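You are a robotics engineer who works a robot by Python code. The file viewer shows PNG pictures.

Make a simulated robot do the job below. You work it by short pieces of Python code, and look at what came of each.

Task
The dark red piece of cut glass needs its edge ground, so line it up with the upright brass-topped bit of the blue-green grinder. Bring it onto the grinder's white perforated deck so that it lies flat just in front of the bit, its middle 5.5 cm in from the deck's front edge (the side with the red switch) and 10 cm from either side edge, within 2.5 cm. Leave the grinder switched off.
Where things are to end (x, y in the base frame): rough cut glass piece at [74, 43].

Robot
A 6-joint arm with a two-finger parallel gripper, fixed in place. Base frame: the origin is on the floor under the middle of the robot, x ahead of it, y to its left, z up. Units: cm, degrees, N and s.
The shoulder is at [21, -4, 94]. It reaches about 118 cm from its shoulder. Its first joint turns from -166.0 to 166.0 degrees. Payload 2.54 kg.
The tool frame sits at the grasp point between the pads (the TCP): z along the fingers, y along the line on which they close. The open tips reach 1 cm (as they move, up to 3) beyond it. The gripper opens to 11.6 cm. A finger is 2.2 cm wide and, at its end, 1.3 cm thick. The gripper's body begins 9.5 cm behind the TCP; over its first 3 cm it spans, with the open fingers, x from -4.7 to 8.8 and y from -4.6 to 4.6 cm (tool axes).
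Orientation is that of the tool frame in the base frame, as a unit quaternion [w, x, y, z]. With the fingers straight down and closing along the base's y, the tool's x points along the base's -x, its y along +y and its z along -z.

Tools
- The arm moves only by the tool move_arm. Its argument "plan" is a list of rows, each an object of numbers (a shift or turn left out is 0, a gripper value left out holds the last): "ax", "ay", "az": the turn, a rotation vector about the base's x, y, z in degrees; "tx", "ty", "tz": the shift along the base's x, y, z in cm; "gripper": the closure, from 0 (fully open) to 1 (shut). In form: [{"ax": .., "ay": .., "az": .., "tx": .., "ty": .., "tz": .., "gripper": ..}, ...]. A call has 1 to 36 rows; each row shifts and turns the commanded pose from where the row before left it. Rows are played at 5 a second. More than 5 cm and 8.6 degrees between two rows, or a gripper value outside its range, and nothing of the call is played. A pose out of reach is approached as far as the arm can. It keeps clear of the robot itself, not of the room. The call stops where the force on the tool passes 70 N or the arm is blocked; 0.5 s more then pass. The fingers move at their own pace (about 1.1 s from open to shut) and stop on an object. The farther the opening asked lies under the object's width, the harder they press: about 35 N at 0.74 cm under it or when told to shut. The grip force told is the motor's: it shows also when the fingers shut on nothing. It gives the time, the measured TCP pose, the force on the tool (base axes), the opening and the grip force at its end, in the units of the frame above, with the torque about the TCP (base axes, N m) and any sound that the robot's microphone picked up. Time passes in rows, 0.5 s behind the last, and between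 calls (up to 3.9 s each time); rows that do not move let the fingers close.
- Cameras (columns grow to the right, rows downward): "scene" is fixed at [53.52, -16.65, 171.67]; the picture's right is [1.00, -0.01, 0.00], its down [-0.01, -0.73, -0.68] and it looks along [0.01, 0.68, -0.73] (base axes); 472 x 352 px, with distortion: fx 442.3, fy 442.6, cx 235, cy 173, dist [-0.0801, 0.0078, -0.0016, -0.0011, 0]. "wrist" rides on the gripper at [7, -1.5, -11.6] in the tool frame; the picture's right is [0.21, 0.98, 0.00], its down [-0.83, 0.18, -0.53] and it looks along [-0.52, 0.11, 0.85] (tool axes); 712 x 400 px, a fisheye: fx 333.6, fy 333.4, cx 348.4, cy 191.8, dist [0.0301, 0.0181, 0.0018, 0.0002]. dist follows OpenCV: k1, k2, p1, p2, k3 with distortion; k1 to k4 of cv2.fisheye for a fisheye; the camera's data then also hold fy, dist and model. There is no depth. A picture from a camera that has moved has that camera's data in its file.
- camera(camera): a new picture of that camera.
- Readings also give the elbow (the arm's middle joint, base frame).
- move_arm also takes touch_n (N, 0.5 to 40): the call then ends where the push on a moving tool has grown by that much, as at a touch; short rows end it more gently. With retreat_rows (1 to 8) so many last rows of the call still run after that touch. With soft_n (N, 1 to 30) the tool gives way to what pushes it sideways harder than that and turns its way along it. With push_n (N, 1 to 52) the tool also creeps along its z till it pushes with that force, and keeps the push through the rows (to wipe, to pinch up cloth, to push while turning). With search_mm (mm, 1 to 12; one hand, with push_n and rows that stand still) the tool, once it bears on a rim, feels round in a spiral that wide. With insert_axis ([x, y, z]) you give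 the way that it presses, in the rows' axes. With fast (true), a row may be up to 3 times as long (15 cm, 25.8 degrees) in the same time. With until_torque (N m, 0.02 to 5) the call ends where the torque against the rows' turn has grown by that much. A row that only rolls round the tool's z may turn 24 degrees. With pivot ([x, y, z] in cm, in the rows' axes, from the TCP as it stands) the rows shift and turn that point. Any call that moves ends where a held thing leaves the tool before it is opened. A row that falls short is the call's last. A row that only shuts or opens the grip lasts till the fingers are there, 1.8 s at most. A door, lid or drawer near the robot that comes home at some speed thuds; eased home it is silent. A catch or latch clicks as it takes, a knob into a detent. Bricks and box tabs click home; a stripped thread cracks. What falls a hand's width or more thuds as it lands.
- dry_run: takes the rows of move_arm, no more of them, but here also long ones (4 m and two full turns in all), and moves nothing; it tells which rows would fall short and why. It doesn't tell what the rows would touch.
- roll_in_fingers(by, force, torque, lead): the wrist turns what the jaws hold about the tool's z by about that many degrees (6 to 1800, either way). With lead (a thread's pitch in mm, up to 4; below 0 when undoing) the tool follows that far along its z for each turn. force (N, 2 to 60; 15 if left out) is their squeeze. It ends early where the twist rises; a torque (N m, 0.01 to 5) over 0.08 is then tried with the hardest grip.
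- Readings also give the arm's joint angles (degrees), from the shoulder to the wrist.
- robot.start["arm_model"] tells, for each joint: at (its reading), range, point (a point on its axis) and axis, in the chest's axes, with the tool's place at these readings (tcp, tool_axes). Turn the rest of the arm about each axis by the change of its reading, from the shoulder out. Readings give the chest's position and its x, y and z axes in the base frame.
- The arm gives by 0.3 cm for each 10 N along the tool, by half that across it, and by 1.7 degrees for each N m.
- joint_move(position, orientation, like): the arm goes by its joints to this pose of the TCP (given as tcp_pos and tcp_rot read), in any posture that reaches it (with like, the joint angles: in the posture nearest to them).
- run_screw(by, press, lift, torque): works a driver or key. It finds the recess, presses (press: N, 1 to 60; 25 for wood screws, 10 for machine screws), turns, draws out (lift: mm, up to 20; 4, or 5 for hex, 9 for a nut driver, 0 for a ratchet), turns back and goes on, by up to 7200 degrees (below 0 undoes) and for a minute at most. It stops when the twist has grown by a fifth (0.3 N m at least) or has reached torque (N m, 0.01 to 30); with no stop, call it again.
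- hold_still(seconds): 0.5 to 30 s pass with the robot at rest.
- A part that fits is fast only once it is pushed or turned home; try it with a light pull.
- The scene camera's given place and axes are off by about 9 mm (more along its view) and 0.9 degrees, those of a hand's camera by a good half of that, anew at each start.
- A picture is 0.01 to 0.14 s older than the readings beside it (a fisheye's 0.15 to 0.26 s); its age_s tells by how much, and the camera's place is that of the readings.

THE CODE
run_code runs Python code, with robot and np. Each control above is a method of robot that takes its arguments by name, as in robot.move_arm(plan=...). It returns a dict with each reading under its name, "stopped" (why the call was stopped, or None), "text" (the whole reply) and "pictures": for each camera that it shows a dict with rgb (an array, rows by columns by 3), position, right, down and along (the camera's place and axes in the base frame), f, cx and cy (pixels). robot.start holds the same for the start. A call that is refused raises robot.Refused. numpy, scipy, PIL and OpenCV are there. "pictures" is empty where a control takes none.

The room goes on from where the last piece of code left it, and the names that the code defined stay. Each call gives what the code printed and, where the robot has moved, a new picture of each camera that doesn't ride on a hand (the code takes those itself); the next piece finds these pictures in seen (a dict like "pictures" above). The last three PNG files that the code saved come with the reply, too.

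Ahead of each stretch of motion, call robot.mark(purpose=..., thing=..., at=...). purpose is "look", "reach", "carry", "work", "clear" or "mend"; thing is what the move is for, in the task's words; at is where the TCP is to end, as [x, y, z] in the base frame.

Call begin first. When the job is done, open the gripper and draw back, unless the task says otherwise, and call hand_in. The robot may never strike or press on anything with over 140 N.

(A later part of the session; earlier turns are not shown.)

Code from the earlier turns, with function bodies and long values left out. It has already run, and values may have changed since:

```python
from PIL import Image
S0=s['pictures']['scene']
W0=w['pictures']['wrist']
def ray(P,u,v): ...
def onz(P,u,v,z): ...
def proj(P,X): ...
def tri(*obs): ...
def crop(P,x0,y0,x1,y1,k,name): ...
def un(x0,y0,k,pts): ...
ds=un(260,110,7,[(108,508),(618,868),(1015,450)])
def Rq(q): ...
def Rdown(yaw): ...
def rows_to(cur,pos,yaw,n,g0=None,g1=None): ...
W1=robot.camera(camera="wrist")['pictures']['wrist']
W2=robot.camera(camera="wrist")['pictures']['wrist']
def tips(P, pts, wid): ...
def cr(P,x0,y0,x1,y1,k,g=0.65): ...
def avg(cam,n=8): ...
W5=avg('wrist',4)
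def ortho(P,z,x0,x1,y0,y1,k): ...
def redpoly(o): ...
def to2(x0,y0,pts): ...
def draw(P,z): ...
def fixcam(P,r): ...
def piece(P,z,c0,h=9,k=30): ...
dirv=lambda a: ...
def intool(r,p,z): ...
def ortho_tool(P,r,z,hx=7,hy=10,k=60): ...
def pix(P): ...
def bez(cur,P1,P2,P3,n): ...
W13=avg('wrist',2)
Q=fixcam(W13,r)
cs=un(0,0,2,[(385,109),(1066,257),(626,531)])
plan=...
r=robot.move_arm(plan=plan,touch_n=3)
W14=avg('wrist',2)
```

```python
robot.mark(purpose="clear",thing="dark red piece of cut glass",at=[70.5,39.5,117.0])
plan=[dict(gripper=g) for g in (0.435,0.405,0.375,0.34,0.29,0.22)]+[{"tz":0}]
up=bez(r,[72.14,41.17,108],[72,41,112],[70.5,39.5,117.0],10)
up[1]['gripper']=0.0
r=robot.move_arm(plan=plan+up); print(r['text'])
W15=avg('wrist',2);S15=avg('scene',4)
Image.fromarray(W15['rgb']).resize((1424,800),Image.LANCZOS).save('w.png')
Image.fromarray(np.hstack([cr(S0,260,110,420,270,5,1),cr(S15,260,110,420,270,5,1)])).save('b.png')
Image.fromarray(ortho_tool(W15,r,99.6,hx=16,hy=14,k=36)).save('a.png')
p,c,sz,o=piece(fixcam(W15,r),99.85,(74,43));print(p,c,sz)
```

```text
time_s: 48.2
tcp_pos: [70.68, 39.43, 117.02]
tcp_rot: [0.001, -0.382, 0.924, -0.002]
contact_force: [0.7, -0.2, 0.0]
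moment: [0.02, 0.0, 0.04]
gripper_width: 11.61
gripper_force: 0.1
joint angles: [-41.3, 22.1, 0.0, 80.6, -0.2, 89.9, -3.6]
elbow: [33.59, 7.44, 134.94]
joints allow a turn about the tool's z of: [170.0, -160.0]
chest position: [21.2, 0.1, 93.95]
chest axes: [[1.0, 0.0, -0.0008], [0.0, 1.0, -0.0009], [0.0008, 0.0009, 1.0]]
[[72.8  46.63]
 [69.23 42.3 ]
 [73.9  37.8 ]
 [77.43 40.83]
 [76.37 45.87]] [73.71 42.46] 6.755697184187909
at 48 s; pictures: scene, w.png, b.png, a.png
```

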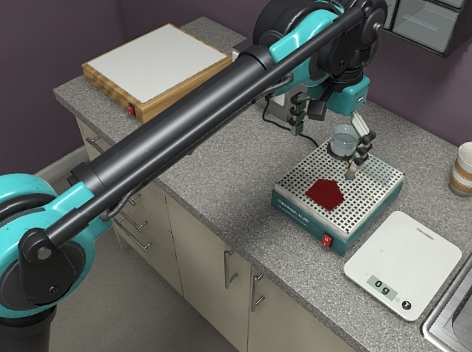

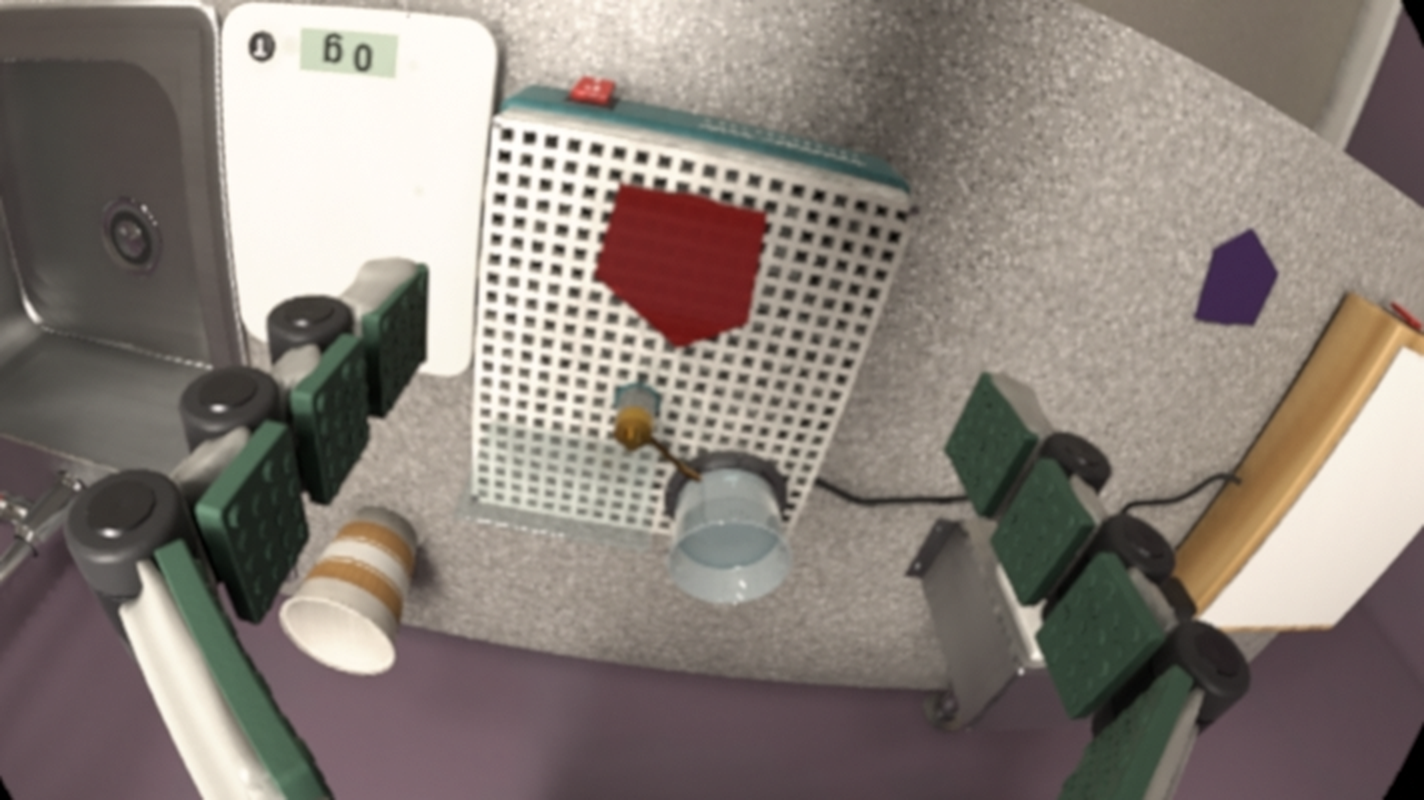

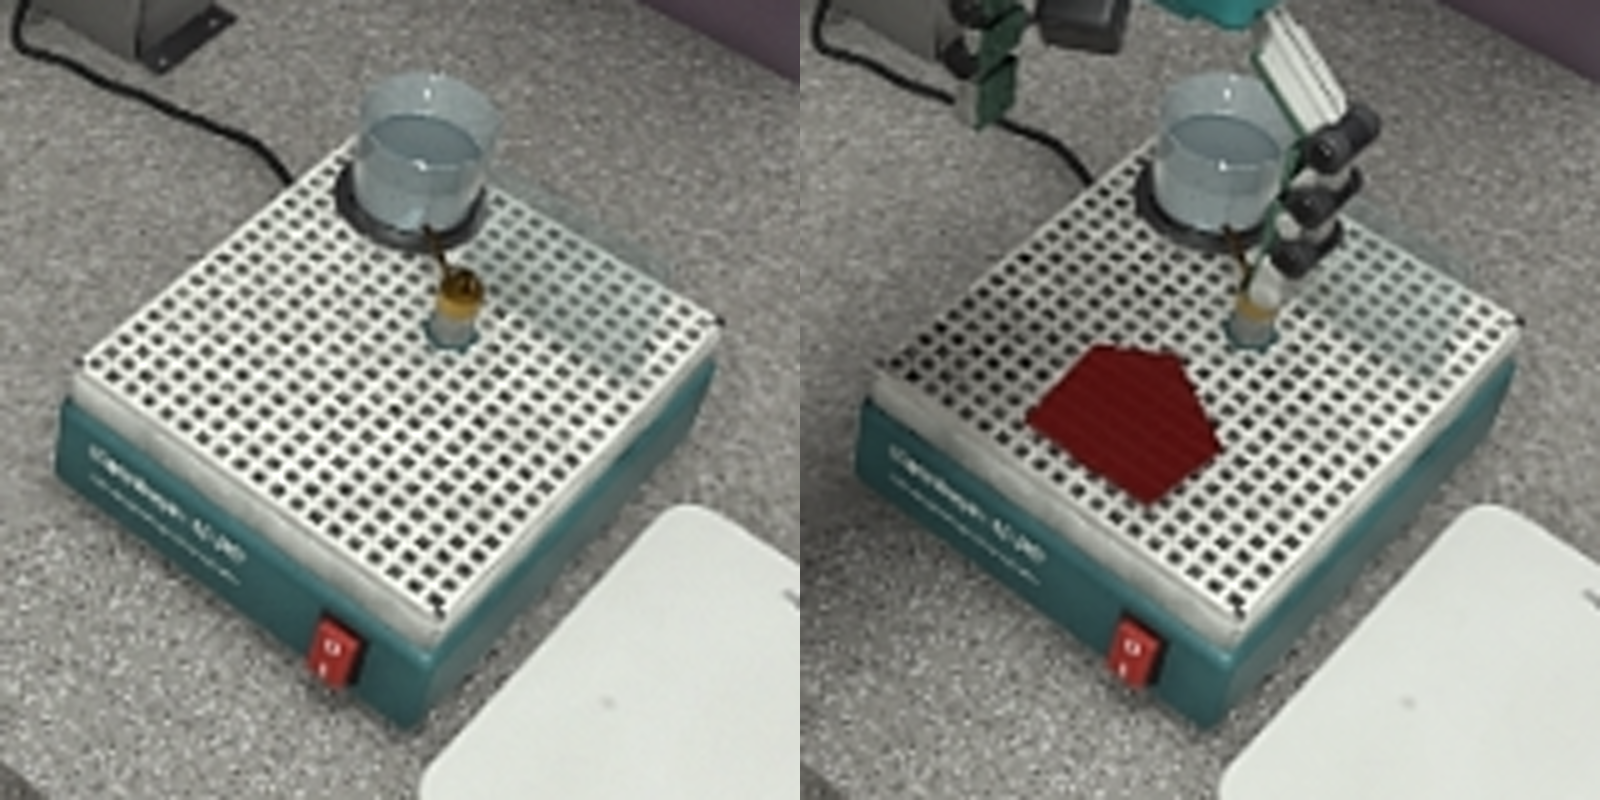

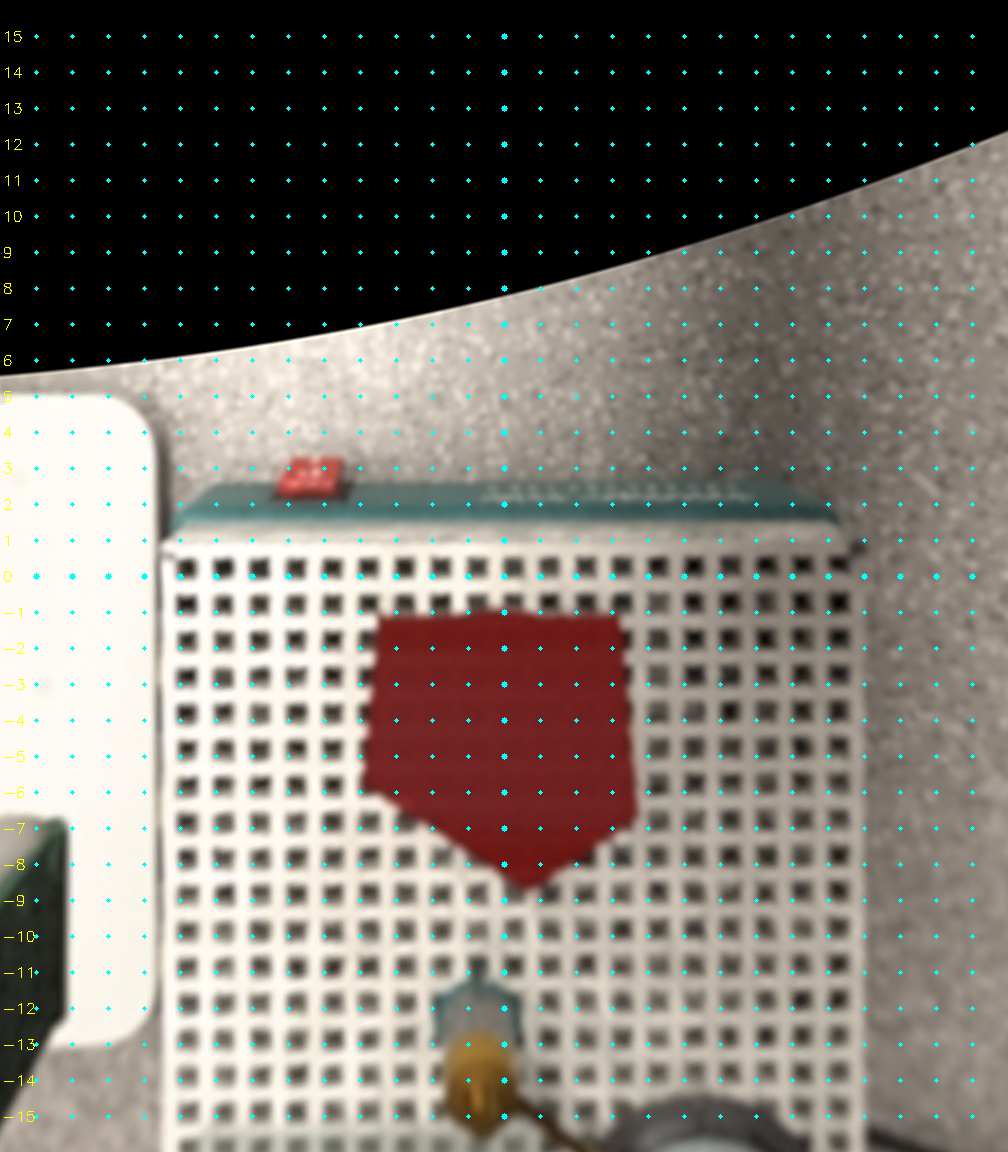

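Request:
hand_in()

```text
Handed in.
```

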